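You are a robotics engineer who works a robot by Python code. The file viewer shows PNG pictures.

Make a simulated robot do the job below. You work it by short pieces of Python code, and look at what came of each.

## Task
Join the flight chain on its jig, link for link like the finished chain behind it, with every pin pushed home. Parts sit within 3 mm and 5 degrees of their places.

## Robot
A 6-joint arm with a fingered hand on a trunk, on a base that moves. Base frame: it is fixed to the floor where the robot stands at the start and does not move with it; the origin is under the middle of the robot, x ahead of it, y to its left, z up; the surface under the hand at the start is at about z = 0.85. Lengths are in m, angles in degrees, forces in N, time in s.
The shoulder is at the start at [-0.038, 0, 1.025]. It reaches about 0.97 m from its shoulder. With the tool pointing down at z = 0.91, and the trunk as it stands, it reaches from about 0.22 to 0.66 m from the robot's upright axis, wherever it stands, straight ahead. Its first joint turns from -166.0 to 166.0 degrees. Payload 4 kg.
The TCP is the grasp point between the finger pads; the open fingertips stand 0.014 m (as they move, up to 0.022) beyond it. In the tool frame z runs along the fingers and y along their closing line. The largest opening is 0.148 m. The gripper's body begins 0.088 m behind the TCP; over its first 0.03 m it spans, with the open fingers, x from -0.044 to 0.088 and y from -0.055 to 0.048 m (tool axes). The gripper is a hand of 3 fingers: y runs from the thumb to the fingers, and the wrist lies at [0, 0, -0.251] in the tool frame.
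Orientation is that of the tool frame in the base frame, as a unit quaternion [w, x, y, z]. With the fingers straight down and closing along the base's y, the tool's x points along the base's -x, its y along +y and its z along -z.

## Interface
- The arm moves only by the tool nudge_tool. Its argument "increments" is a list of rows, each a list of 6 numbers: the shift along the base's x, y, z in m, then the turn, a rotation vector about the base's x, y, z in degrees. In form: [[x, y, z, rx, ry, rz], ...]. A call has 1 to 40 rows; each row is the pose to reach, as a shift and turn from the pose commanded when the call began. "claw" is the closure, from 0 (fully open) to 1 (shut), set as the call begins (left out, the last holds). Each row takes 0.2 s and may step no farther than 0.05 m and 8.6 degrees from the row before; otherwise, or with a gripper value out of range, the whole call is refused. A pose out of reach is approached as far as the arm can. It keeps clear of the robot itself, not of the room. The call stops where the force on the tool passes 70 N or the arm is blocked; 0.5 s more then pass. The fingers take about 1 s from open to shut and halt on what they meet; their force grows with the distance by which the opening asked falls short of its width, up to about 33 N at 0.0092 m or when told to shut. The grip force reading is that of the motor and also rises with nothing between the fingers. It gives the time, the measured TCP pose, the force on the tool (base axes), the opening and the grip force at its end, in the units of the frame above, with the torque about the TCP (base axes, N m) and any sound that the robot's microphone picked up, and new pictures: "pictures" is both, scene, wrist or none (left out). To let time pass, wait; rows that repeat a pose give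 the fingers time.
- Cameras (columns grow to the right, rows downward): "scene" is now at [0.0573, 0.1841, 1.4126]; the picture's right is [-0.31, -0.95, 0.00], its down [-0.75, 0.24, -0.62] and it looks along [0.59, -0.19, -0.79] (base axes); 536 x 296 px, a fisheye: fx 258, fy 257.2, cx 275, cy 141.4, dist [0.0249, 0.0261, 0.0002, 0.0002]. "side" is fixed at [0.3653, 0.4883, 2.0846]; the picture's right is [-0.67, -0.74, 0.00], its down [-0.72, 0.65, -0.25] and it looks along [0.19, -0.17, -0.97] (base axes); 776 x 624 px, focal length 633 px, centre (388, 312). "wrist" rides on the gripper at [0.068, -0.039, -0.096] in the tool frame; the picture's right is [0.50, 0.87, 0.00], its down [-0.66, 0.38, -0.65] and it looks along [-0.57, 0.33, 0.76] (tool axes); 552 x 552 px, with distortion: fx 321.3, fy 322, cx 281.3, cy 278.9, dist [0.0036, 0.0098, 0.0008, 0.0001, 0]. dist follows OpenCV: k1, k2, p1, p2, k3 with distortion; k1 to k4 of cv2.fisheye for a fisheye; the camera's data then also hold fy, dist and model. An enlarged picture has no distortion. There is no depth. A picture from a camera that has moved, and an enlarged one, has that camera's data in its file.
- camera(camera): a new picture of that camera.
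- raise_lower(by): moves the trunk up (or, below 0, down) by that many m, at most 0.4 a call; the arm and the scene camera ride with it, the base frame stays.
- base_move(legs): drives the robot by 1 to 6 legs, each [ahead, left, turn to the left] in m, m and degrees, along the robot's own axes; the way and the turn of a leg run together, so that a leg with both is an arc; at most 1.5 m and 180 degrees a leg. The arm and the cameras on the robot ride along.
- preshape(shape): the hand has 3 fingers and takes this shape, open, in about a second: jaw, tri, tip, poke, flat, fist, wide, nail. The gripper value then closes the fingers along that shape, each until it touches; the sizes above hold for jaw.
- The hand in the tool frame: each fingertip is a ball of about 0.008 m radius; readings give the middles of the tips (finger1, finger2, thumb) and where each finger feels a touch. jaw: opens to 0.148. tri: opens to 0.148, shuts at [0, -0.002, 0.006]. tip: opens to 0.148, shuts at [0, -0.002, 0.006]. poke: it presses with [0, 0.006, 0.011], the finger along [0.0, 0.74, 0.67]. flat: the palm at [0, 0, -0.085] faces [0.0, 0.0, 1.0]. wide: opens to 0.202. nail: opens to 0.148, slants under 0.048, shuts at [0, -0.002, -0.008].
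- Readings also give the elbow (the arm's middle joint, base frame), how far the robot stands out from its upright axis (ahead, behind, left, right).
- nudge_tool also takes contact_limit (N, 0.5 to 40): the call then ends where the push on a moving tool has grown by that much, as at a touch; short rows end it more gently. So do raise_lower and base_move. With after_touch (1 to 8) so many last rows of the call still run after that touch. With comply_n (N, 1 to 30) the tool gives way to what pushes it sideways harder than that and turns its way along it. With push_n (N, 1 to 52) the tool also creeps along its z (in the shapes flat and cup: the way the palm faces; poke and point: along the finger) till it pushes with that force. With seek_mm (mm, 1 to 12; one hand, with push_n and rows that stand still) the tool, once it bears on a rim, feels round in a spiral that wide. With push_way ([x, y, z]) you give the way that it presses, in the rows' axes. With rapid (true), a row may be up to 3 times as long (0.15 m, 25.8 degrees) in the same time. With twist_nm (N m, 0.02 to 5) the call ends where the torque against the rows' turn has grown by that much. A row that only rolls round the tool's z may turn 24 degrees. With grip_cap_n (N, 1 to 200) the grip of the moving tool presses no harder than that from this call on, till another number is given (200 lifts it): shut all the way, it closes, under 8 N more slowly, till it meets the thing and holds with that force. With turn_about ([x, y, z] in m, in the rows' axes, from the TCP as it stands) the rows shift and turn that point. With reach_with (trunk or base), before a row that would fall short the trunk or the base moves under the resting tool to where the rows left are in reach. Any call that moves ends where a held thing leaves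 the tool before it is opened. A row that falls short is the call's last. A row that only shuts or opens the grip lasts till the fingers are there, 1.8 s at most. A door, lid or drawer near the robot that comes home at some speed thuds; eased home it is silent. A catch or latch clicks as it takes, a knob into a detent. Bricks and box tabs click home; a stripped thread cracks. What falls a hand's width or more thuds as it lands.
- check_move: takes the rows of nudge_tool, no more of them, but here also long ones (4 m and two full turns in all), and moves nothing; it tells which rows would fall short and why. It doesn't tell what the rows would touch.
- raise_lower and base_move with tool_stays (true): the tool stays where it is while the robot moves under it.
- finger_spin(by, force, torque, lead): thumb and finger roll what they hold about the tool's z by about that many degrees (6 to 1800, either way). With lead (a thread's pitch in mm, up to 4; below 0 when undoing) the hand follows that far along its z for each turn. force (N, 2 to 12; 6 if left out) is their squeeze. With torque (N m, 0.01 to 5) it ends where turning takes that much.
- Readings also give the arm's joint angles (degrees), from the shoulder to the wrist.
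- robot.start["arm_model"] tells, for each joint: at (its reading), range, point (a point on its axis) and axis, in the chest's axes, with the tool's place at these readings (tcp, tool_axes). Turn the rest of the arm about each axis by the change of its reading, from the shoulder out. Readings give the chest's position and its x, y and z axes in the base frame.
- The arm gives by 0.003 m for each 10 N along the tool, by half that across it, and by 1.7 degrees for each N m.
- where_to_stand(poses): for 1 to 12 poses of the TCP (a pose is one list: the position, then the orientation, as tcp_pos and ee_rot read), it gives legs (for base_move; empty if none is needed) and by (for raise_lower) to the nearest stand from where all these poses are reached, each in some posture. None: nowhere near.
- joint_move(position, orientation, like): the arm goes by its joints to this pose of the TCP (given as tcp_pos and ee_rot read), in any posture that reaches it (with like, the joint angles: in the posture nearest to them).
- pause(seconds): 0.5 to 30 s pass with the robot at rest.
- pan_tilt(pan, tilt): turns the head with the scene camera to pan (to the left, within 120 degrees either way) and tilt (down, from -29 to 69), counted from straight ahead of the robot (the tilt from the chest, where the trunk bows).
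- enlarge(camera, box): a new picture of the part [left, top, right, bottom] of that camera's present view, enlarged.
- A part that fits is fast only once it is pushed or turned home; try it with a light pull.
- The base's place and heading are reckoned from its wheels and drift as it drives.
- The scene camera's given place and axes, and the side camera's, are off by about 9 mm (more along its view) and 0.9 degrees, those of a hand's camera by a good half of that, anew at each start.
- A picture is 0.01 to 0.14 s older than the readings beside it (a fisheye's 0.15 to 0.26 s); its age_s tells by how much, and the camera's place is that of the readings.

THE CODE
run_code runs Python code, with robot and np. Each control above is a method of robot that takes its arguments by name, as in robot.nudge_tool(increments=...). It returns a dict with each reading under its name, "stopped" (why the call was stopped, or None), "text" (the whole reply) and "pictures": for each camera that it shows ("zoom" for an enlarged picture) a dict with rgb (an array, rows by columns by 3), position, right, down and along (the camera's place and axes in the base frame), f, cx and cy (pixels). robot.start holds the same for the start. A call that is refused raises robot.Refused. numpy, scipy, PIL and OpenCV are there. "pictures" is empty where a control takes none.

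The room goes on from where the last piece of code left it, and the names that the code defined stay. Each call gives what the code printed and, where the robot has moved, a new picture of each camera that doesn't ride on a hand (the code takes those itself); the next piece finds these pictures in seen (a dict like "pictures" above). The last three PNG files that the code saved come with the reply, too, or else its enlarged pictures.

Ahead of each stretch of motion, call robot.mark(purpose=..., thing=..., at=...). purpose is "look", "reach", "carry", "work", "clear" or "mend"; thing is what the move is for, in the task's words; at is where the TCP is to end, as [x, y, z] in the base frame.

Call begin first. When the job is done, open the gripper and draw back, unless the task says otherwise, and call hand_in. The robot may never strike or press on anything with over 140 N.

Request:
begin()

```text
The code runs in /workdir/runs/start0.
t: 0.0
tcp_pos: [0.3403, 0.0572, 1.1709]
ee_rot: [0.0, -0.001, 1.0, 0.0]
ft_force: [-0.3, 0.1, 0.2]
moment: [0.02, -0.01, 0.02]
grip_width: 0.148
grasp_force: 0.0
shape: jaw
fingertips: [[0.071, 0.0408, 0.0058], [-0.071, 0.0413, 0.0056], [0.0002, -0.0819, 0.0055]]
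joint angles: [-11.1, -10.9, 0.0, 92.9, -2.1, 87.4, -79.0]
elbow: [0.0008, -0.0073, 1.4009]
trunk travel left (down, up): [-0.175, 0.142]
robot x, y, heading: [-0.0013, 0.0003, -0.0]
stands out: [0.423, 0.313, 0.352, 0.26]
chest position: [-0.0668, -0.0001, 1.0304]
chest axes: [[0.9823, 0.0, -0.1875], [0.0, 1.0, 0.0], [0.1875, 0.0, 0.9823]]
head pan, tilt: [-18.1, 51.8]
at 0 s; pictures: scene, side
```

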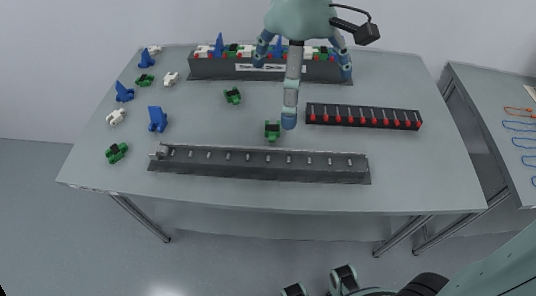

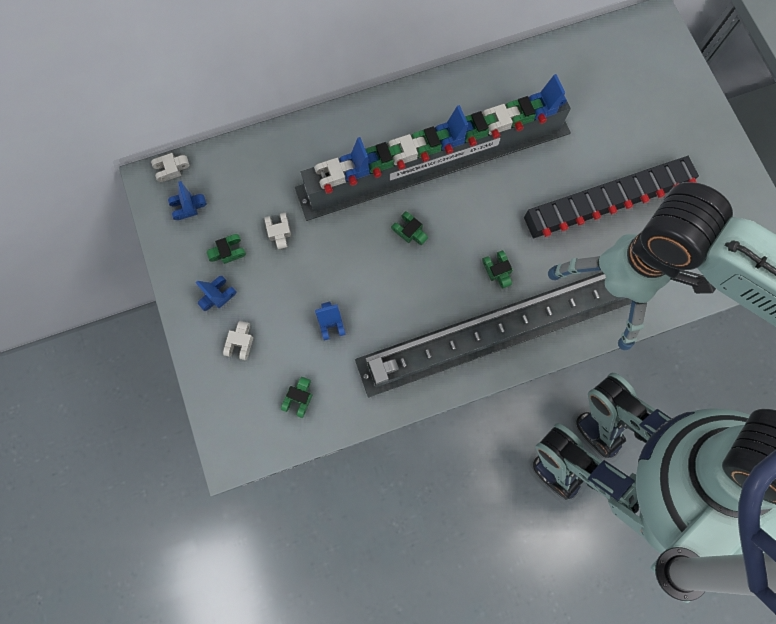

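```python
import json
from PIL import Image
print({k:v for k,v in robot.start.items() if k not in('pictures','text')})
for k,p in robot.start['pictures'].items():
    print(k,{a:b for a,b in p.items() if a!='rgb'})
def save(p,name):
    Image.fromarray(np.asarray(p['rgb']).astype(np.uint8)).save(name)
r=robot.enlarge(camera='side',box=[290,60,590,230]); z=r['pictures']['zoom']; save(z,'a.png'); print({a:b for a,b in z.items() if a!='rgb'}, z['rgb'].shape)
r=robot.enlarge(camera='side',box=[140,130,370,430]); save(r['pictures']['zoom'],'b.png')
r=robot.enlarge(camera='scene',box=[170,20,370,110]); save(r['pictures']['zoom'],'c.png')
print(r['text'])
```

```text
{'stopped': None, 't': 0.0, 'tcp_pos': [0.3403, 0.0572, 1.1709], 'ee_rot': [0.0, -0.001, 1.0, 0.0], 'ft_force': [-0.3, 0.1, 0.2], 'moment': [0.02, -0.01, 0.02], 'grip_width': 0.148, 'grasp_force': 0.0, 'shape': 'jaw', 'fingertips': [[0.071, 0.0408, 0.0058], [-0.071, 0.0413, 0.0056], [0.0002, -0.0819, 0.0055]], 'joint angles': [-11.1, -10.9, 0.0, 92.9, -2.1, 87.4, -79.0], 'elbow': [0.0008, -0.0073, 1.4009], 'trunk travel left (down, up)': [-0.175, 0.142], 'robot x, y, heading': [-0.0013, 0.0003, -0.0], 'stands out': [0.423, 0.313, 0.352, 0.26], 'chest position': [-0.0668, -0.0001, 1.0304], 'chest axes': [[0.9823, 0.0, -0.1875], [0.0, 1.0, 0.0], [0.1875, 0.0, 0.9823]], 'head pan, tilt': [-18.1, 51.8], 'arm_model': {'at': [-11.11, -10.91, 0.0, 92.9, -2.08, 87.4, -78.99], 'range': [[-164.0, 164.0], [-84.0, 118.0], [0.0, 0.0], [2.0, 147.0], [-164.0, 164.0], [-115.0, 115.0], [-172.0, 172.0]], 'point': [[0.03, 0.0, -0.1675], [0.03, 0.0, 0.0], [0.0091, -0.0041, 0.1103], [-0.0029, -0.0065, 0.3748], [0.0994, 0.0136, 0.4279], [0.3277, 0.0584, 0.4606], [0.3409, 0.0584, 0.3919]], 'axis': [[0.0, 0.0, -1.0], [-0.1926, 0.9813, 0.0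], [0.0, 0.0, 0.0], [-0.1926, 0.9813, 0.0], [0.9717, 0.1908, 0.1393], [-0.1876, 0.9816, -0.0359], [0.1875, -0.0001, -0.9823]], 'slides': [False, False, False, False, False, False, False], 'tcp': [0.3747, 0.0584, 0.2144], 'tool_axes': [[-0.9823, 0.0001, -0.1875], [0.0001, 1.0, -0.0001], [0.1875, -0.0001, -0.9823]]}}
scene {'position': array([0.0573, 0.1841, 1.4126]), 'right': array([-0.311 , -0.9504,  0.    ]), 'down': array([-0.7473,  0.2446, -0.6178]), 'along': array([ 0.5872, -0.1922, -0.7863]), 'f': 258.0, 'cx': 275.0, 'cy': 141.4, 'fy': 257.2, 'dist': array([0.0249, 0.0261, 0.0002, 0.0002]), 'model': 'fisheye', 'age_s': 0.207}
wrist {'position': array([0.2721, 0.0197, 1.2667]), 'right': array([-0.4994,  0.8664, -0.0015]), 'down': array([0.6554, 0.3789, 0.6534]), 'along': array([ 0.5666,  0.3254, -0.757 ]), 'f': 321.3, 'cx': 281.3, 'cy': 278.9, 'fy': 322.0, 'dist': array([0.0036, 0.0098, 0.0008, 0.0001, 0.    ]), 'model': 'radial', 'age_s': 0.017}
side {'position': array([0.3653, 0.4883, 2.0846]), 'right': array([-0.6681, -0.7441,  0.    ]), 'down': array([-0.7207,  0.647 , -0.249 ]), 'along': array([ 0.1853, -0.1664, -0.9685]), 'f': 633.3, 'cx': 388.0, 'cy': 312.0, 'age_s': 0.085}
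{'position': array([0.3653, 0.4883, 2.0846]), 'right': array([-0.6681, -0.7441,  0.    ]), 'down': array([-0.7207,  0.647 , -0.249 ]), 'along': array([ 0.1853, -0.1664, -0.9685]), 'f': 1638.2, 'cx': 253.5, 'cy': 744.0, 'age_s': 0.085} (624, 776, 3)
2.38 times; it has an f, cx and cy of its own
at 0 s; pictures: a.png, b.png, c.png
```

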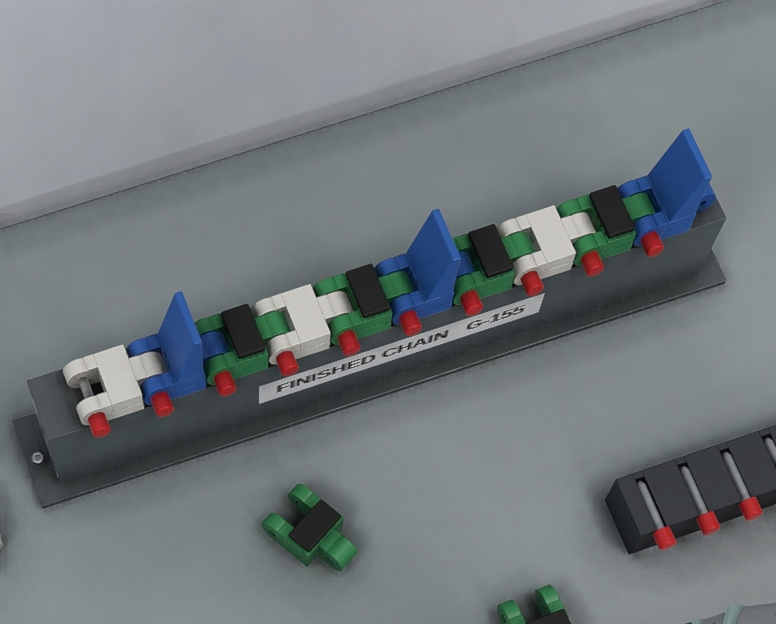

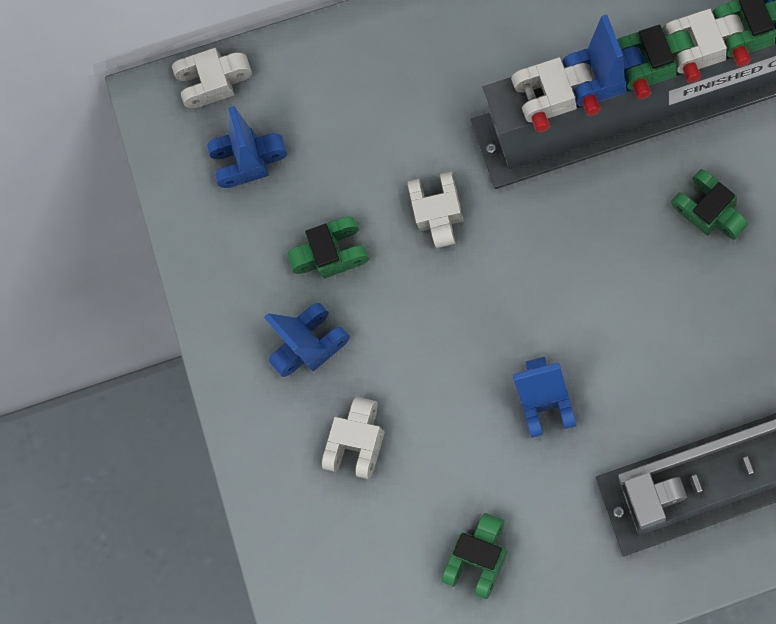

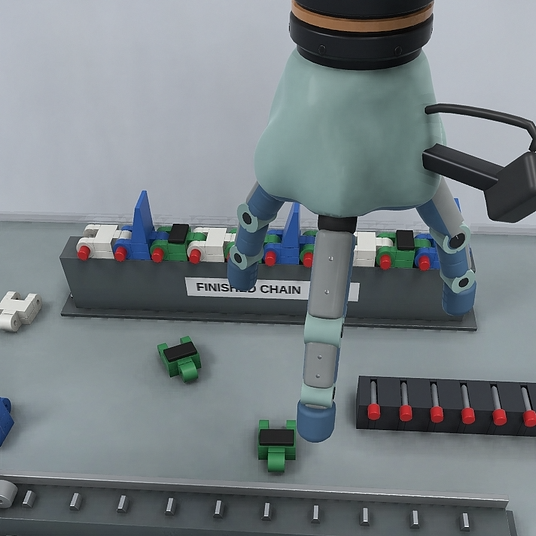

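```python
def zoom(cam,box,name=None):
    r=robot.enlarge(camera=cam,box=box); z=r['pictures']['zoom']
    if name: save(z,name)
    return z
Z={}
Z['s_jigL']=zoom('side',[350,310,480,414],'a.png')
Z['s_modL']=zoom('side',[295,125,425,229],'b.png')
Z['c_jigL']=zoom('scene',[140,115,230,185],'c.png')
```

```text
at 0 s; pictures: a.png, b.png, c.png
```

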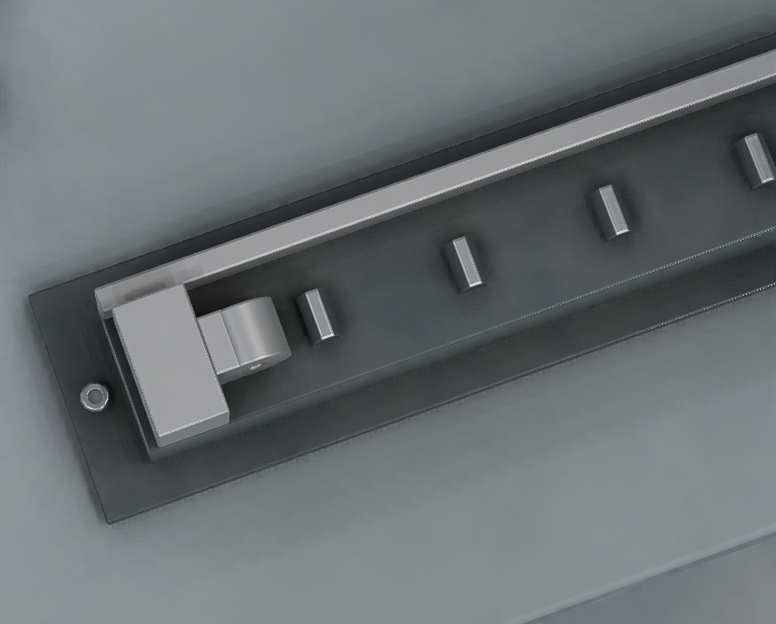

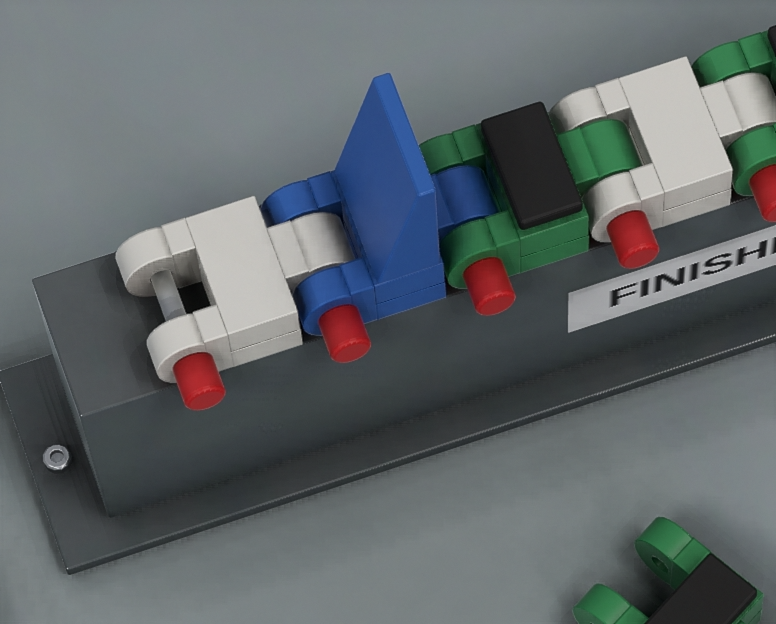

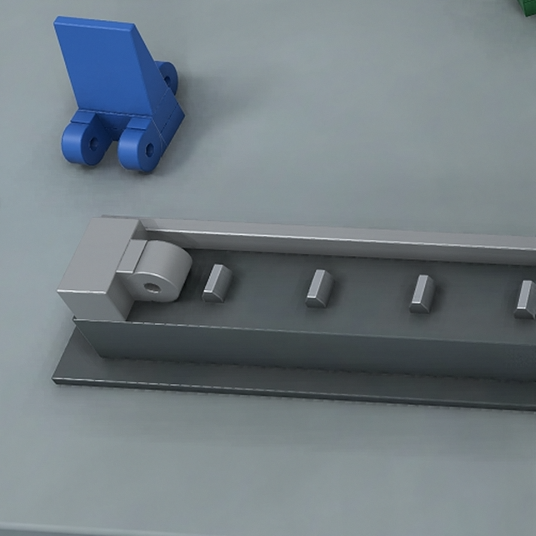

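```python
Z['s_rack']=zoom('side',[515,140,705,260],'a.png')
r=robot.camera(camera='wrist'); W0=r['pictures']['wrist']; save(W0,'b.png')
Z['c_rack']=zoom('scene',[295,80,435,200],'c.png')
```

```text
at 0 s; pictures: a.png, b.png, c.png
```

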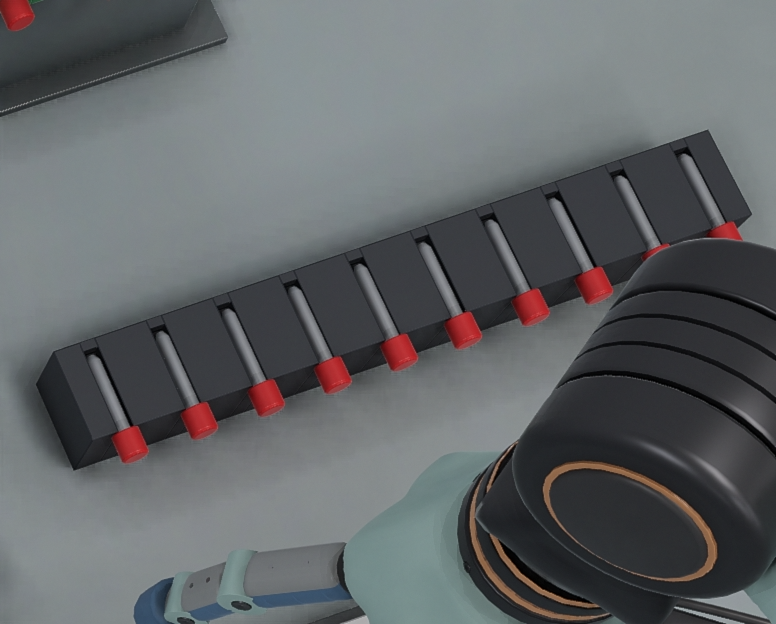

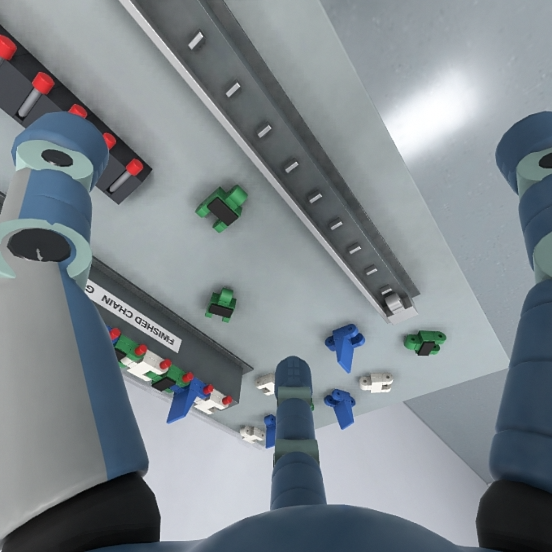

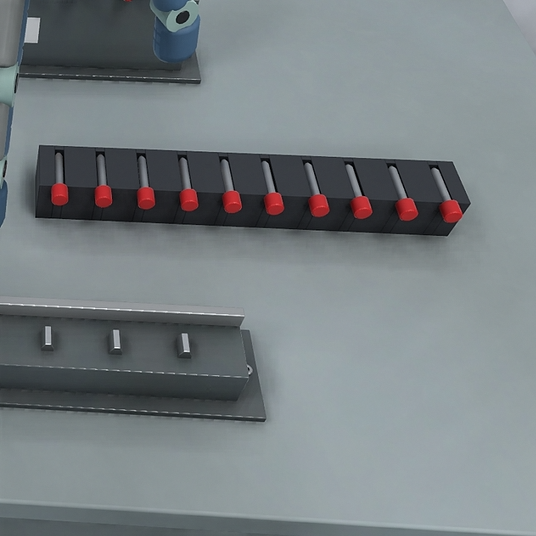

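```python
import cv2
from scipy.spatial.transform import Rotation as Rot
from scipy.optimize import least_squares
np.set_printoptions(precision=4,suppress=True,linewidth=160)
def camR(p):
    R=np.array([p['right'],p['down'],p['along']]).T
    U,_,Vt=np.linalg.svd(R); return U@Vt
def ray_c(p,uv):
    u,v=uv
    K=np.array([[p['f'],0,p['cx']],[0,p.get('fy',p['f']),p['cy']],[0,0,1.]])
    if p.get('model')=='fisheye':
        x=cv2.fisheye.undistortPoints(np.array([[[u,v]]],float),K,np.array(p['dist']))[0,0]
    elif 'dist' in p and p['dist'] is not None:
        x=cv2.undistortPoints(np.array([[[u,v]]],float),K,np.array(p['dist']))[0,0]
    else: x=np.array([(u-p['cx'])/p['f'],(v-p['cy'])/p.get('fy',p['f'])])
    d=np.array([x[0],x[1],1.]); return d/np.linalg.norm(d)
def ray(p,uv): return np.array(p['position']),camR(p)@ray_c(p,uv)
def onz(p,uv,z):
    o,d=ray(p,uv); return o+d*(z-o[2])/d[2]
def tri(obs):
    A=np.zeros((3,3));b=np.zeros(3)
    for p,uv in obs:
        o,d=ray(p,uv); M=np.eye(3)-np.outer(d,d); A+=M;b+=M@o
    X=np.linalg.solve(A,b)
    return X,[np.linalg.norm(np.cross(X-ray(p,uv)[0],ray(p,uv)[1])) for p,uv in obs]
S0=robot.start['pictures']['side']
for n,uv in dict(w1=(170,165),b1=(186,205),g1=(226,248),w2=(278,230),b2=(214,293),w3=(238,340),b3=(330,320),g2=(296,397),g3=(410,227),g4=(498,268),anchor=(380,370),rib9=(597,294),pin1=(547,232),pin10=(693,181),tblFL=(212,495),tblBL=(120,166),tblF=(560,385)).items():
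    X=onz(S0,uv,0.86); print(n,X,np.hypot(*X[:2]))
for k in Z: print(k,{a:b for a,b in Z[k].items() if a!='rgb'})
Z['s_l1']=zoom('side',[135,135,265,239],'a.png')
Z['s_l2']=zoom('side',[180,205,310,309],'b.png')
Z['s_l3']=zoom('side',[215,295,365,425],'c.png')
```

```text
w1 [1.1486 0.4071 0.86  ] 1.218614714625145
b1 [1.0528 0.4376 0.86  ] 1.1401646153567493
g1 [0.9222 0.4345 0.86  ] 1.0194660067741859
w2 [0.8815 0.3302 0.86  ] 0.9412776384106187
b2 [0.8628 0.5121 0.86  ] 1.00335480516394
w3 [0.7549 0.5364 0.86  ] 0.9261000906340242
b3 [0.6645 0.3748 0.86  ] 0.7628802812900828
g2 [0.5922 0.5232 0.86  ] 0.7901932936759254
g3 [0.7042 0.1228 0.86  ] 0.7148700238234085
g4 [0.5189 0.0498 0.86  ] 0.5213023225469172
anchor [0.5231 0.3676 0.86  ] 0.63932289675625
rib9 [ 0.3466 -0.0598  0.86  ] 0.3516999458554566
pin1 [ 0.5072 -0.0801  0.86  ] 0.5135073299455218
pin10 [ 0.3821 -0.3912  0.86  ] 0.5468853325775281
tblFL [0.5568 0.7559 0.86  ] 0.9388517928402879
tblBL [1.2176 0.4874 0.86  ] 1.311580957254197
tblF [0.268  0.1274 0.86  ] 0.29674458187216457
s_jigL {'position': array([0.3653, 0.4883, 2.0846]), 'right': array([-0.6681, -0.7441,  0.    ]), 'down': array([-0.7207,  0.647 , -0.249 ]), 'along': array([ 0.1853, -0.1664, -0.9685]), 'f': 3780.3, 'cx': 226.8, 'cy': 13.5, 'age_s': 0.085}
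s_modL {'position': array([0.3653, 0.4883, 2.0846]), 'right': array([-0.6681, -0.7441,  0.    ]), 'down': array([-0.7207,  0.647 , -0.249 ]), 'along': array([ 0.1853, -0.1664, -0.9685]), 'f': 3780.3, 'cx': 555.1, 'cy': 1117.8, 'age_s': 0.085}
c_jigL {'position': array([0.0573, 0.1841, 1.4126]), 'right': array([-0.311 , -0.9504,  0.    ]), 'down': array([-0.7473,  0.2446, -0.6178]), 'along': array([ 0.5872, -0.1922, -0.7863]), 'f': 1339.4, 'cx': 771.7, 'cy': 218.1, 'age_s': 0.207}
s_rack {'position': array([0.3653, 0.4883, 2.0846]), 'right': array([-0.6681, -0.7441,  0.    ]), 'down': array([-0.7207,  0.647 , -0.249 ]), 'along': array([ 0.1853, -0.1664, -0.9685]), 'f': 2586.6, 'cx': -518.7, 'cy': 769.4, 'age_s': 0.085}
c_rack {'position': array([0.0573, 0.1841, 1.4126]), 'right': array([-0.311 , -0.9504,  0.    ]), 'down': array([-0.7473,  0.2446, -0.6178]), 'along': array([ 0.5872, -0.1922, -0.7863]), 'f': 839.4, 'cx': -65.3, 'cy': 273.2, 'age_s': 0.207}
at 0 s; pictures: a.png, b.png, c.png
```

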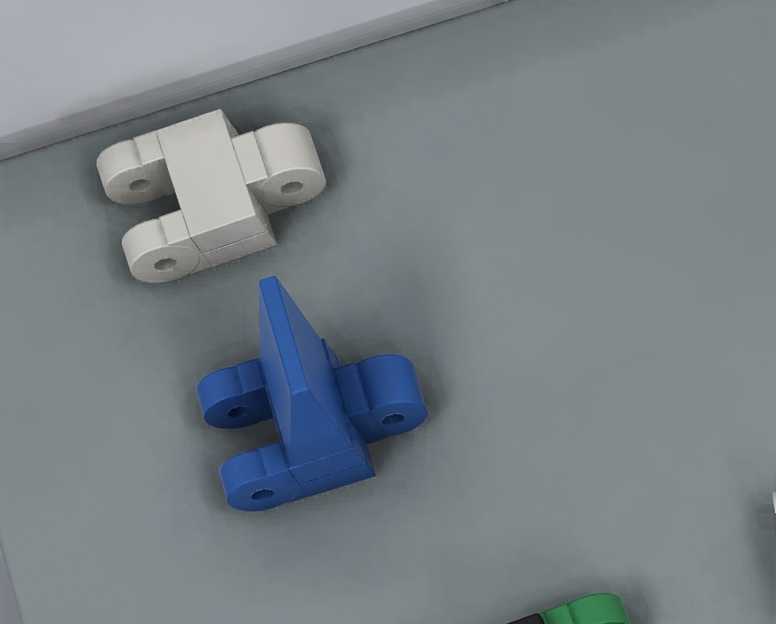

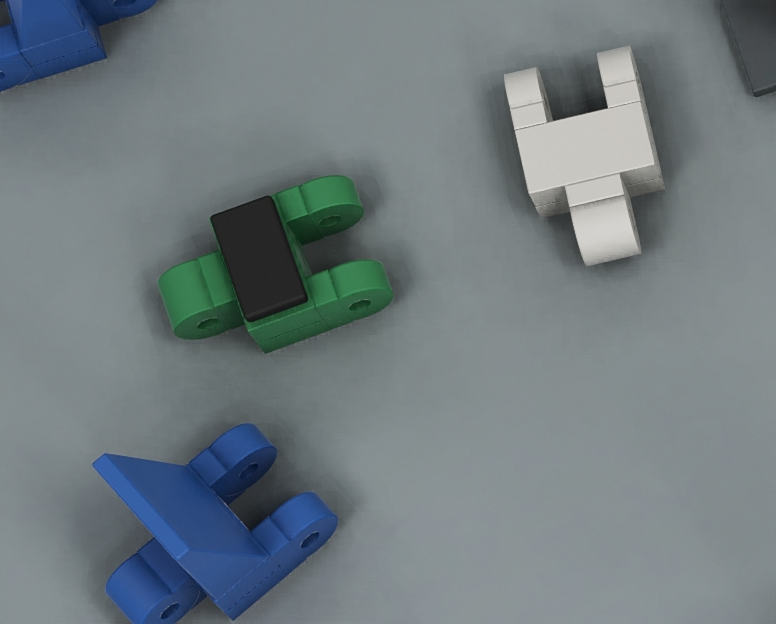

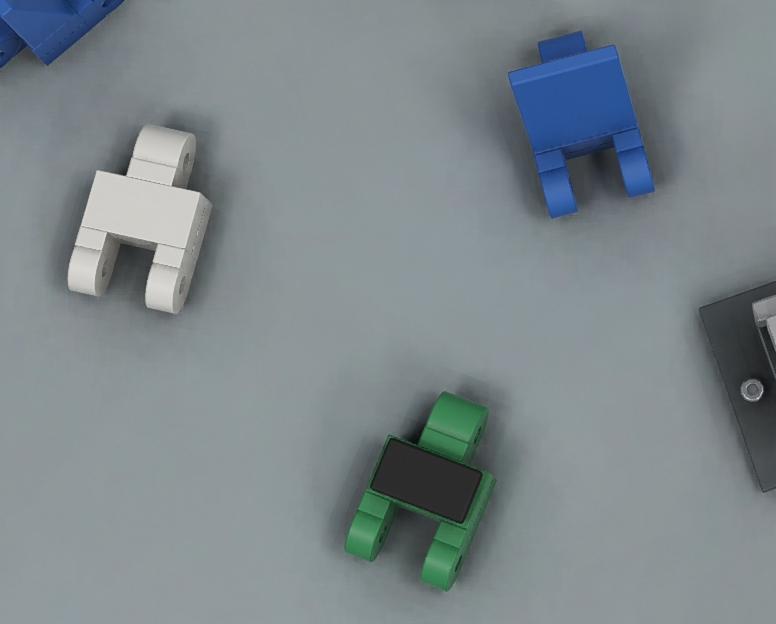

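```python
def quat(R):
    q=Rot.from_matrix(R).as_quat(); return [q[3],q[0],q[1],q[2]]
def Rq(q): return Rot.from_quat([q[1],q[2],q[3],q[0]]).as_matrix()
def Rz(d): return Rot.from_euler('z',d,degrees=True).as_matrix()
RD=np.diag([-1.,1,-1])
for n,X in dict(w1=(1.1486,0.4071),b1=(1.05,0.4376),g1=(0.92,0.43),w2=(0.88,0.33),w3=(.755,.536),g3=(.70,.12)).items():
    r=robot.where_to_stand(poses=[[X[0],X[1],0.865]+quat(RD)])
    print(n,r['text'])
r=robot.check_move(increments=[[0.1*i,0,-0.3,0,0,0] for i in range(0,7)])
print(r['text'])
zoom('side',[480,330,776,624],'a.png')
zoom('scene',[200,150,536,296],'b.png');
```

```text
w1 legs: [[0.9, 0.9, 0.0]]
by: 0.0
b1 legs: [[0.9, 0.9, 0.0]]
by: 0.0
g1 legs: [[0.375, 0.45, 0.0]]
by: 0.0
w2 legs: [[0.375, 0.45, 0.0]]
by: 0.0
w3 legs: [[0.3, 0.3, 0.0]]
by: 0.0
g3 legs: [[0.15, 0.075, 0.0]]
by: 0.1
would fall short: row 5, 6, 7 (row 5: the arm is stretched; short by 0.063 m and 0.0 degrees; no clear posture reaches the last pose from here; it does with the base 0.45 m ahead and 0.0 to the left; with reach_with the robot looks for a place from which the rows are in reach)
fingertips at the last pose, as now bent (base frame): [[0.87, 0.099, 0.865], [1.012, 0.099, 0.865], [0.941, -0.024, 0.865]]
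at 0 s; pictures: scene, side, a.png, b.png
```

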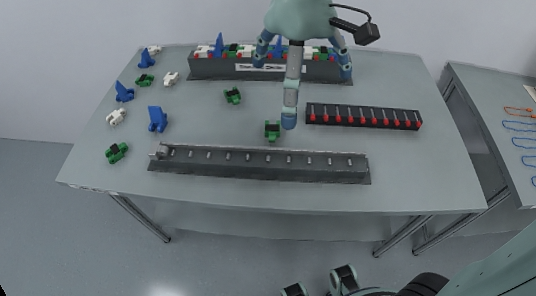

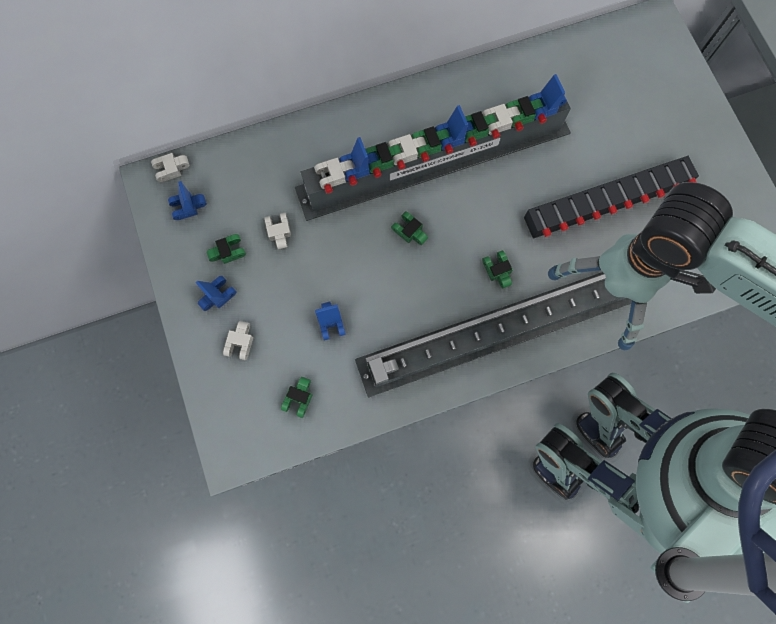

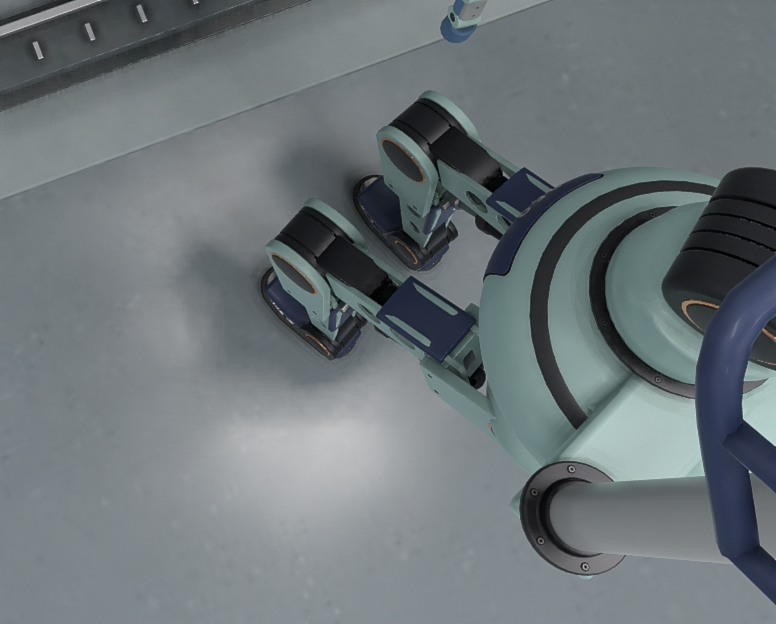

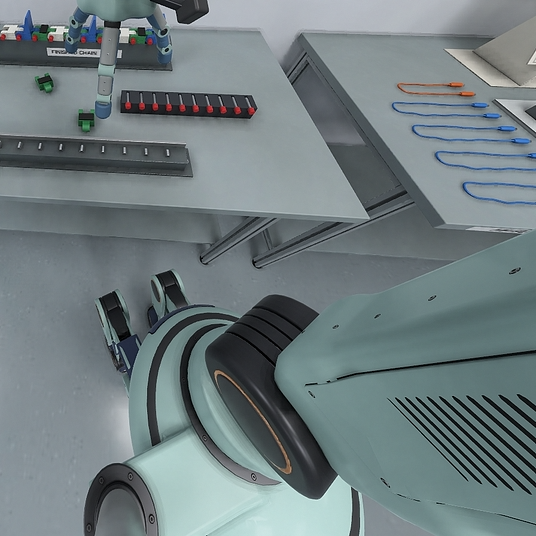

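```python
def crop(p,box,name,s=None,grid=True,gamma=1.0):
    im=np.asarray(p['rgb'] if isinstance(p,dict) else p).astype(np.uint8)
    x0,y0,x1,y1=box
    if s is None: s=max(1,int(1000/max(x1-x0,y1-y0)))
    c=cv2.resize(im[y0:y1,x0:x1],None,fx=s,fy=s,interpolation=cv2.INTER_CUBIC)
    if gamma!=1: c=(255*(c/255.)**gamma).astype(np.uint8)
    c=np.ascontiguousarray(c)
    if grid:
        st=20 if (x1-x0)<330 else 50
        for x in range((x0//st+1)*st,x1,st):
            X=int((x-x0+.5)*s); cv2.line(c,(X,0),(X,8),(255,255,0),1); cv2.putText(c,str(x),(X-12,20),0,0.4,(255,255,0),1)
        for y in range((y0//st+1)*st,y1,st):
            Y=int((y-y0+.5)*s); cv2.line(c,(0,Y),(8,Y),(255,255,0),1); cv2.putText(c,str(y),(10,Y+4),0,0.4,(255,255,0),1)
    Image.fromarray(c).save(name)
Z['c_g4']=zoom('scene',[245,105,300,160],'a.png')
Z['c_modL']=zoom('scene',[185,25,255,90],'b.png')
Z['w_rack']=zoom('wrist',[0,20,180,200],'c.png')
```

```text
at 0 s; pictures: a.png, b.png, c.png
```

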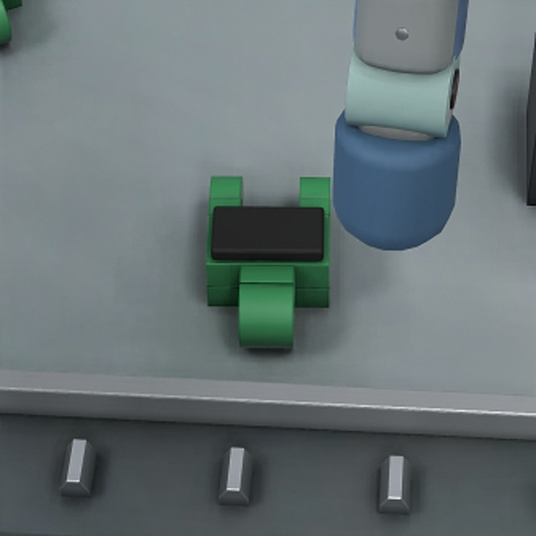

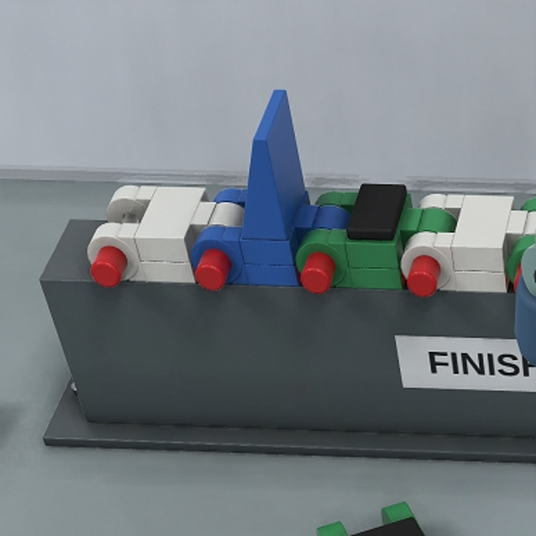

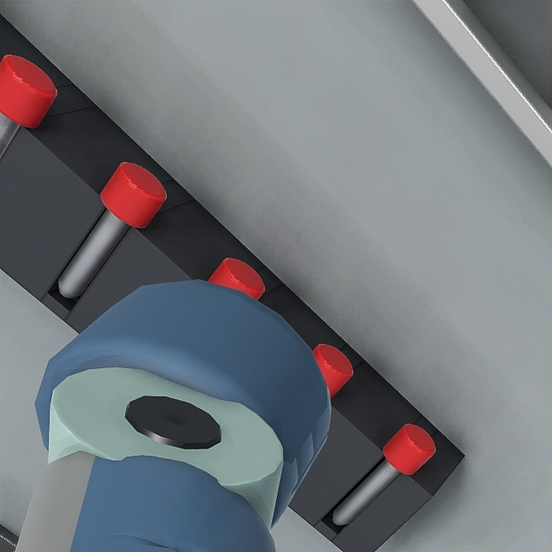

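```python
lib=r'''
import numpy as np, cv2
from PIL import Image
from scipy.spatial.transform import Rotation as Rot
from scipy.spatial import ConvexHull
from scipy.optimize import least_squares
from scipy.ndimage import map_coordinates, gaussian_filter
def camR(p):
    if 'R' in p: return p['R']
    R=np.array([p['right'],p['down'],p['along']]).T
    U,_,Vt=np.linalg.svd(R); return U@Vt
def proj(p,X):
    X=np.atleast_2d(X); C=(X-np.array(p['position']))@camR(p)
    z=np.where(C[:,2]>1e-4,C[:,2],1e-4)
    x=C[:,0]/z; y=C[:,1]/z
    d=p.get('dist')
    if p.get('model')=='fisheye':
        r=np.hypot(x,y)+1e-12; th=np.arctan(r); t2=th*th
        s=th*(1+t2*(d[0]+t2*(d[1]+t2*(d[2]+t2*d[3]))))/r; x=x*s;y=y*s
    elif d is not None:
        r2=np.minimum(x*x+y*y,9); s=1+d[0]*r2+d[1]*r2*r2
        x,y=x*s+2*d[2]*x*y+d[3]*(r2+2*x*x), y*s+d[2]*(r2+2*y*y)+2*d[3]*x*y
    return np.c_[p['f']*x+p['cx']-PO,p.get('fy',p['f'])*y+p['cy']-PO]
PO=0.5
BE=[(0,1),(2,3),(4,5),(6,7),(0,2),(1,3),(4,6),(5,7),(0,4),(1,5),(2,6),(3,7)]
BF=[(0,1,3),(4,6,7),(0,4,5),(2,3,7),(0,2,6),(1,5,7)]
def box(x0,x1,y0,y1,z0,z1,top=None,skip=(),occ_only=False):
    V=np.array([[x,y,z] for x in(x0,x1) for y in(y0,y1) for z in(z0,z1)],float)
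    if top is not None:
        a,b,c,d=top; V[1,:2]=a,c;V[3,:2]=a,d;V[5,:2]=b,c;V[7,:2]=b,d
    return dict(k='b',V=V,skip=skip,occ=occ_only)
def cyl(a,b,r,ends=(0,1),occ_only=False): return dict(k='c',V=np.array([a,b],float),r=r,ends=ends,occ=occ_only)
def xf(prims,R,t):
    out=[]
    for q in prims:
        q=dict(q); q['V']=q['V']@R.T+t; out.append(q)
    return out
def cbasis(ax):
    e1=np.cross(ax,[0.013,0.021,1.]); 
    if np.linalg.norm(e1)<.2: e1=np.cross(ax,[1.,0,0])
    e1/=np.linalg.norm(e1); return e1,np.cross(ax,e1)
def planes(q):
    V=q['V'];c=V.mean(0)
    if q['k']=='b':
        N=[];D=[]
        for i,j,k in BF:
            n=np.cross(V[j]-V[i],V[k]-V[i]); n/=np.linalg.norm(n)+1e-15
            if n@(V[i]-c)<0:n=-n
            N.append(n);D.append(n@V[i])
        return np.array(N),np.array(D)
    ax=V[1]-V[0];ax/=np.linalg.norm(ax);e1,e2=cbasis(ax)
    a=np.arange(24)*2*np.pi/24; N=np.outer(np.cos(a),e1)+np.outer(np.sin(a),e2)
    return np.vstack([N,ax,-ax]),np.r_[N@c+q['r']*0.99,ax@V[1],-ax@V[0]]
def edgepts(prims,o,ns):
    """ns: per primitive counts; returns points and tangents"""
    P=[];T=[];I=[]
    for i,(q,n) in enumerate(zip(prims,ns)):
        if q['occ']: continue
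        V=q['V']
        if q['k']=='b':
            for e,(a,b) in enumerate(BE):
                if e in q['skip'] or n[e]==0: continue
                t=(np.arange(n[e])+1)/(n[e]+1); d=V[b]-V[a]
                P.append(V[a]+np.outer(t,d));T.append(np.tile(d/(np.linalg.norm(d)+1e-12),(n[e],1)));I+= [i]*n[e]
        else:
            ax=V[1]-V[0];L=np.linalg.norm(ax);ax=ax/L;e1,e2=cbasis(ax)
            a=np.arange(n[0])*2*np.pi/n[0]
            for k in q['ends']:
                P.append(V[k]+q['r']*(np.outer(np.cos(a),e1)+np.outer(np.sin(a),e2)));T.append(np.outer(-np.sin(a),e1)+np.outer(np.cos(a),e2));I+=[i]*n[0]
            if n[1]>0 and not q.get('hole'):
                w=o-V[0];w=w-ax*(w@ax);D=np.linalg.norm(w);w/=D;s=np.cross(ax,w);c=min(q['r']/D,.99)
                t=(np.arange(n[1])+1)/(n[1]+1)
                for sg in(1,-1):
                    P.append(V[0]+q['r']*(c*w+sg*np.sqrt(1-c*c)*s)+np.outer(t*L,ax));T.append(np.tile(ax,(n[1],1)));I+=[i]*n[1]
    return np.vstack(P),np.vstack(T),np.array(I)
def counts(prims,step):
    ns=[]
    for q in prims:
        V=q['V']
        if q['k']=='b': ns.append([int(min(60,np.linalg.norm(V[b]-V[a])/step)) for a,b in BE])
        else: ns.append([max(8,int(2*np.pi*q['r']/step)),int(np.linalg.norm(V[1]-V[0])/step)])
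    return ns
def visible(prims,o,P,eps=2.5e-4):
    vis=np.ones(len(P),bool); d=o-P; L=np.linalg.norm(d,axis=1); d=d/L[:,None]
    for q in prims:
        if q.get('hole'): continue
        N,D=planes(q); D=D-eps*0.4
        num=D[None]-P@N.T; den=d@N.T
        with np.errstate(divide='ignore',invalid='ignore'): t=num/den
        t1=np.where(den>1e-12,t,np.inf).min(1); t0=np.where(den<-1e-12,t,-np.inf).max(1)
        vis&=~((t1>np.maximum(t0,eps))&(t0<L))
    return vis
def prep(p,sig=0.8):
    if '_g' not in p:
        im=np.asarray(p['rgb']).astype(np.float32); im=255*(im/255.)**0.7
        p['_g']=[gaussian_filter(im[...,c],sig) for c in range(3)]
    return p['_g']
def match(p,uv,nrm,rng,thr=2.0):
    G=prep(p); s=np.arange(-rng-1,rng+1.01,0.5)
    X=uv[:,0,None]+nrm[:,0,None]*s; Y=uv[:,1,None]+nrm[:,1,None]*s
    g=0
    for c in G:
        v=sum(map_coordinates(c,[Y+k*nrm[:,0,None],X-k*nrm[:,1,None]],order=1,mode='nearest') for k in(-1.5,0,1.5))/3
        g=g+(v[:,2:]-v[:,:-2])**2
    g=np.sqrt(g/3); s=s[1:-1]
    pk=np.zeros_like(g,bool); pk[:,1:-1]=(g[:,1:-1]>=g[:,:-2])&(g[:,1:-1]>g[:,2:])&(g[:,1:-1]>thr)
    sc=np.where(pk,np.sqrt(g)*np.exp(-(s/(0.9*rng))**2),0); j=np.clip(sc.argmax(1),1,len(s)-2); i=np.arange(len(j))
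    a,b,c=g[i,j-1],g[i,j],g[i,j+1]; off=s[j]+0.25*(a-c)/np.minimum(a-2*b+c,-1e-6)
    return off,sc.max(1)>0,b
def fit(fn,x0,rngs=(10,6,4,3,2),step=0.0015,prior=None,scale=None,thr=2.0,verbose=True):
    """fn(x)-> list of (pic,prims); prior(x)-> residuals"""
    x=np.array(x0,float)
    for rng in rngs:
        M=[]
        for p,pr in fn(x):
            o=np.array(p['position']); ns=counts(pr,p.get('step',step)); P,T,I=edgepts(pr,o,ns)
            uv=proj(p,P); t=proj(p,P+T*1e-4)-uv; tl=np.linalg.norm(t,axis=1); t/=tl[:,None]+1e-12; n=np.c_[-t[:,1],t[:,0]]
            h,w=p['rgb'].shape[:2]
            ok=(uv[:,0]>4)&(uv[:,0]<w-5)&(uv[:,1]>4)&(uv[:,1]<h-5)&((P-o)@camR(p)[:,2]>0.02)
            idx=np.where(ok)[0]; idx=idx[visible(pr,o,P[idx])]
            if p.get('mask') is not None and len(idx): idx=idx[~p['mask'][uv[idx,1].astype(int),uv[idx,0].astype(int)]]
            if len(idx)==0: M.append(None); continue
            off,g,mag=match(p,uv[idx],n[idx],rng,thr); nv=len(idx); idx=idx[g]
            M.append((ns,idx,uv[idx]+n[idx]*off[g,None],n[idx],np.minimum(1,mag[g]/6)**.5*p.get('w',1),nv))
        def res(x,split=False):
            R=[]
            for (p,pr),m in zip(fn(x),M):
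                if m is None:
                    R.append(np.zeros(0)); continue
                P,_,_=edgepts(pr,np.array(p['position']),m[0]); R.append(((proj(p,P[m[1]])-m[2])*m[3]).sum(1)*m[4])
            if split: return R
            r=np.concatenate(R); c=max(0.5,rng/4); r=np.sign(r)*c*np.sqrt(np.log1p((r/c)**2))
            return r if prior is None else np.r_[r,prior(x)]
        s=least_squares(res,x,x_scale=scale if scale is not None else 'jac',max_nfev=12,diff_step=None); x=s.x
    R=res(x,True)
    info=[(len(r),m[5] if m else 0,round(float(np.median(np.abs(r))),2) if len(r) else None) for r,m in zip(R,M)]
    if verbose: print('fit',info)
    try: sd=np.sqrt(np.diag(np.linalg.inv(s.jac.T@s.jac)))
    except Exception: sd=None
    fit.sd=sd; fit.info=info
    return x
def draw(p,pr,name=None,step=0.0008,s=1,col=(255,255,0)):
    im=np.ascontiguousarray(np.asarray(p['rgb']).astype(np.uint8))
    if s!=1: im=cv2.resize(im,None,fx=s,fy=s,interpolation=cv2.INTER_CUBIC)
    o=np.array(p['position']); P,T,I=edgepts(pr,o,counts(pr,step)); P=P[(P-o)@camR(p)[:,2]>0.02]; P=P[visible(pr,o,P)]
    for u,v in (proj(p,P)+.5)*s-.5:
        if 0<=u<im.shape[1]-1 and 0<=v<im.shape[0]-1: im[int(round(v)),int(round(u))]=col
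    if name: Image.fromarray(im).save(name)
    return im
'''
open('lib.py','w').write(lib); exec(lib)
p=Z['s_l2']
c=[onz(p,uv,0.872) for uv in [(517,129),(641,102),(655,164),(529,192)]]
print([np.linalg.norm(c[i]-c[(i+1)%4]) for i in range(4)])
print('tongue w',np.linalg.norm(onz(p,(566,185),.872)-onz(p,(620,174),.872)),'prong',np.linalg.norm(onz(p,(517,129),.872)-onz(p,(548,122),.872)))
p=Z['s_l1']; print('pitch',np.linalg.norm(onz(p,(139,185),.862)-onz(p,(292,187),.862)), onz(p,(139,185),.862),onz(p,(292,187),.862),onz(p,(165,264),.862))
p=Z['s_jigL']; c=[onz(p,uv,.885) for uv in [(318,314),(465,262),(611,209),(757,157)]]; print(np.diff(c,axis=0),np.linalg.norm(np.diff(c,axis=0),axis=1))
for a,b in [((113,311),(93,219)),((184,284),(138,219)),((229,413),(107,292)),((158,441),(58,290)),((151,461),(74,319)),((108,523),(53,380)),((97,290),(100,215))]:
    print(tri([(Z['s_jigL'],a),(Z['c_jigL'],b)]))
```

```text
[np.float64(0.04330929821047312), np.float64(0.02344635044497652), np.float64(0.043853682978765574), np.float64(0.023602096197622536)]
tongue w 0.018726378823067137 prong 0.010829214169677448
pitch 0.054385185298102635 [1.1626 0.4267 0.862 ] [1.1257 0.3867 0.862 ] [1.1318 0.4382 0.862 ]
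[[-0.0191 -0.0466  0.    ]
 [-0.0188 -0.047   0.    ]
 [-0.0191 -0.0471  0.    ]] [0.0504 0.0506 0.0508]
(array([0.5448, 0.3752, 0.8964]), [np.float64(0.0013678947619301378), np.float64(0.0013678947619301185)])
(array([0.5357, 0.3532, 0.899 ]), [np.float64(0.0010684778693512511), np.float64(0.0010684778693512541)])
(array([0.496 , 0.3694, 0.8975]), [np.float64(0.0016821843397460722), np.float64(0.0016821843397459315)])
(array([0.5046, 0.3917, 0.8969]), [np.float64(0.001995909862554191), np.float64(0.001995909862554114)])
(array([0.5047, 0.3948, 0.8726]), [np.float64(0.0030242316972359552), np.float64(0.003024231697236012)])
(array([0.502 , 0.4179, 0.8349]), [np.float64(0.000984949539867236), np.float64(0.0009849495398672845)])
(array([0.5542, 0.3743, 0.8885]), [np.float64(0.0007728987097118336), np.float64(0.0007728987097118333)])
at 0 s; pictures: none, as the robot has not moved
```

```python
D=dict(P=.0506,W=.0435,Lb=.0235,H=.023,R=.0115,Wt=.019,Wp=.011,Hn=.021,rh=.0035,Hf=.070,Tf=.005,Lf=.022,Hp=.005,Lp=.021,Wpad=.040)
def hole(c,y,r):
    q=cyl([c[0],y,c[1]],[c[0],y+1e-4,c[1]],r,ends=(0,)); q['hole']=True; return q
def link(kind,D):
    P,W,Lb,H,R,Wt,Wp,Hn,rh=[D[k] for k in 'P W Lb H R Wt Wp Hn rh'.split()]
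    pr=[box(-Lb/2,Lb/2,-W/2,W/2,0,H)]
    for y0,y1,x in [(-W/2,-W/2+Wp,-P/2),(W/2-Wp,W/2,-P/2),(-Wt/2,Wt/2,P/2)]:
        pr.append(cyl([x,y0,R],[x,y1,R],R))
        xa,xb=sorted([np.sign(x)*Lb/2,x-np.sign(x)*0.006])
        pr.append(box(xa,xb,y0,y1,2*R-Hn,Hn,skip=(0,1,2,3,4,5,6,7,8,10)))
        pr+= [hole((x,R),y0-1e-4,rh),hole((x,R),y1+1e-4,rh)]
    if kind=='b': pr.append(box(-D['Lf']/2,D['Lf']/2,-W/2,W/2,H,D['Hf'],top=(-D['Tf']/2,D['Tf']/2,-W/2,W/2),skip=(4,6,8,10)))
    if kind=='g': pr.append(box(-D['Lp']/2,D['Lp']/2,-D['Wpad']/2,D['Wpad']/2,H,H+D['Hp']))
    return pr
Z['s_l4']=zoom('side',[385,195,515,299]); Z['s_b2']=zoom('side',[165,260,295,364]); Z['s_l5']=zoom('side',[255,295,385,399+20])
# picks: picture, fork-side centre px, tongue px (at about lug top)
init=dict(w1=('s_l1',(140,195),(285,145)),b1=('s_l1',(240,425),(385,375)),g1=('s_l2',(345,235),(190,285)),w2=('s_l2',(570,80),(607,235)),b2=('s_l2',(275,475),(140,570)),w3=('s_l3',(125,275),(165,145)),b3=('s_l3',(595,180),(562,45)),g2=('s_l3',(400,550),(455,415)))
LK={}
for n,(k,a,b) in init.items():
    A=onz(Z[k],a,.872);B=onz(Z[k],b,.872); c=(A+B)/2; LK[n]=[c[0],c[1],np.degrees(np.arctan2(*(B-A)[1::-1]))]
for n,a,b in [('g3',(402,220),(420,237)),('g4',(494,258),(503,281))]:
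    A=onz(S0,a,.872);B=onz(S0,b,.872); c=(A+B)/2; LK[n]=[c[0],c[1],np.degrees(np.arctan2(*(B-A)[1::-1]))]
LP=dict(w1='s_l1',b1='s_l1',g1='s_l2',w2='s_l2',b2='s_b2',w3='s_l3',b3='s_l3',g2='s_l3',g3='s_l4',g4='s_l4')
def lkp(n,x,D,z=.85): return xf(link(n[0],D),Rz(x[2]),np.array([x[0],x[1],z]))
for n in LK:
    LK[n]=fit(lambda x:[(Z[LP[n]],lkp(n,x,D))],LK[n],rngs=(16,10,6,4),scale=[.001,.001,1]); print(n,LK[n])
ims=[draw(Z[k],sum([lkp(n,LK[n],D) for n in LK],[])) for k in ['s_l1','s_l2','s_l3','s_l4']]
Image.fromarray(np.vstack([np.hstack(ims[:2]),np.hstack(ims[2:])])).save('a.png')
```

```text
fit [(444, 450, 0.71)]
w1 [   1.1436    0.4068 -110.8141]
fit [(498, 599, 0.67)]
b1 [   1.0497    0.4338 -112.8669]
fit [(525, 552, 0.72)]
g1 [ 0.9182  0.4391 69.329 ]
fit [(439, 442, 0.69)]
w2 [  0.877    0.3311 152.3111]
fit [(458, 634, 0.61)]
b2 [ 0.8563  0.5136 90.6607]
fit [(433, 440, 0.56)]
w3 [  0.7524   0.5334 -54.3706]
fit [(470, 560, 0.37)]
b3 [  0.6635   0.3746 -26.5649]
fit [(564, 571, 0.69)]
g2 [  0.5892   0.5177 -62.5452]
fit [(558, 571, 0.57)]
g3 [   0.6963    0.126  -172.8286]
fit [(539, 576, 0.74)]
g4 [  0.5125   0.0515 160.1919]
at 0 s; pictures: a.png
```

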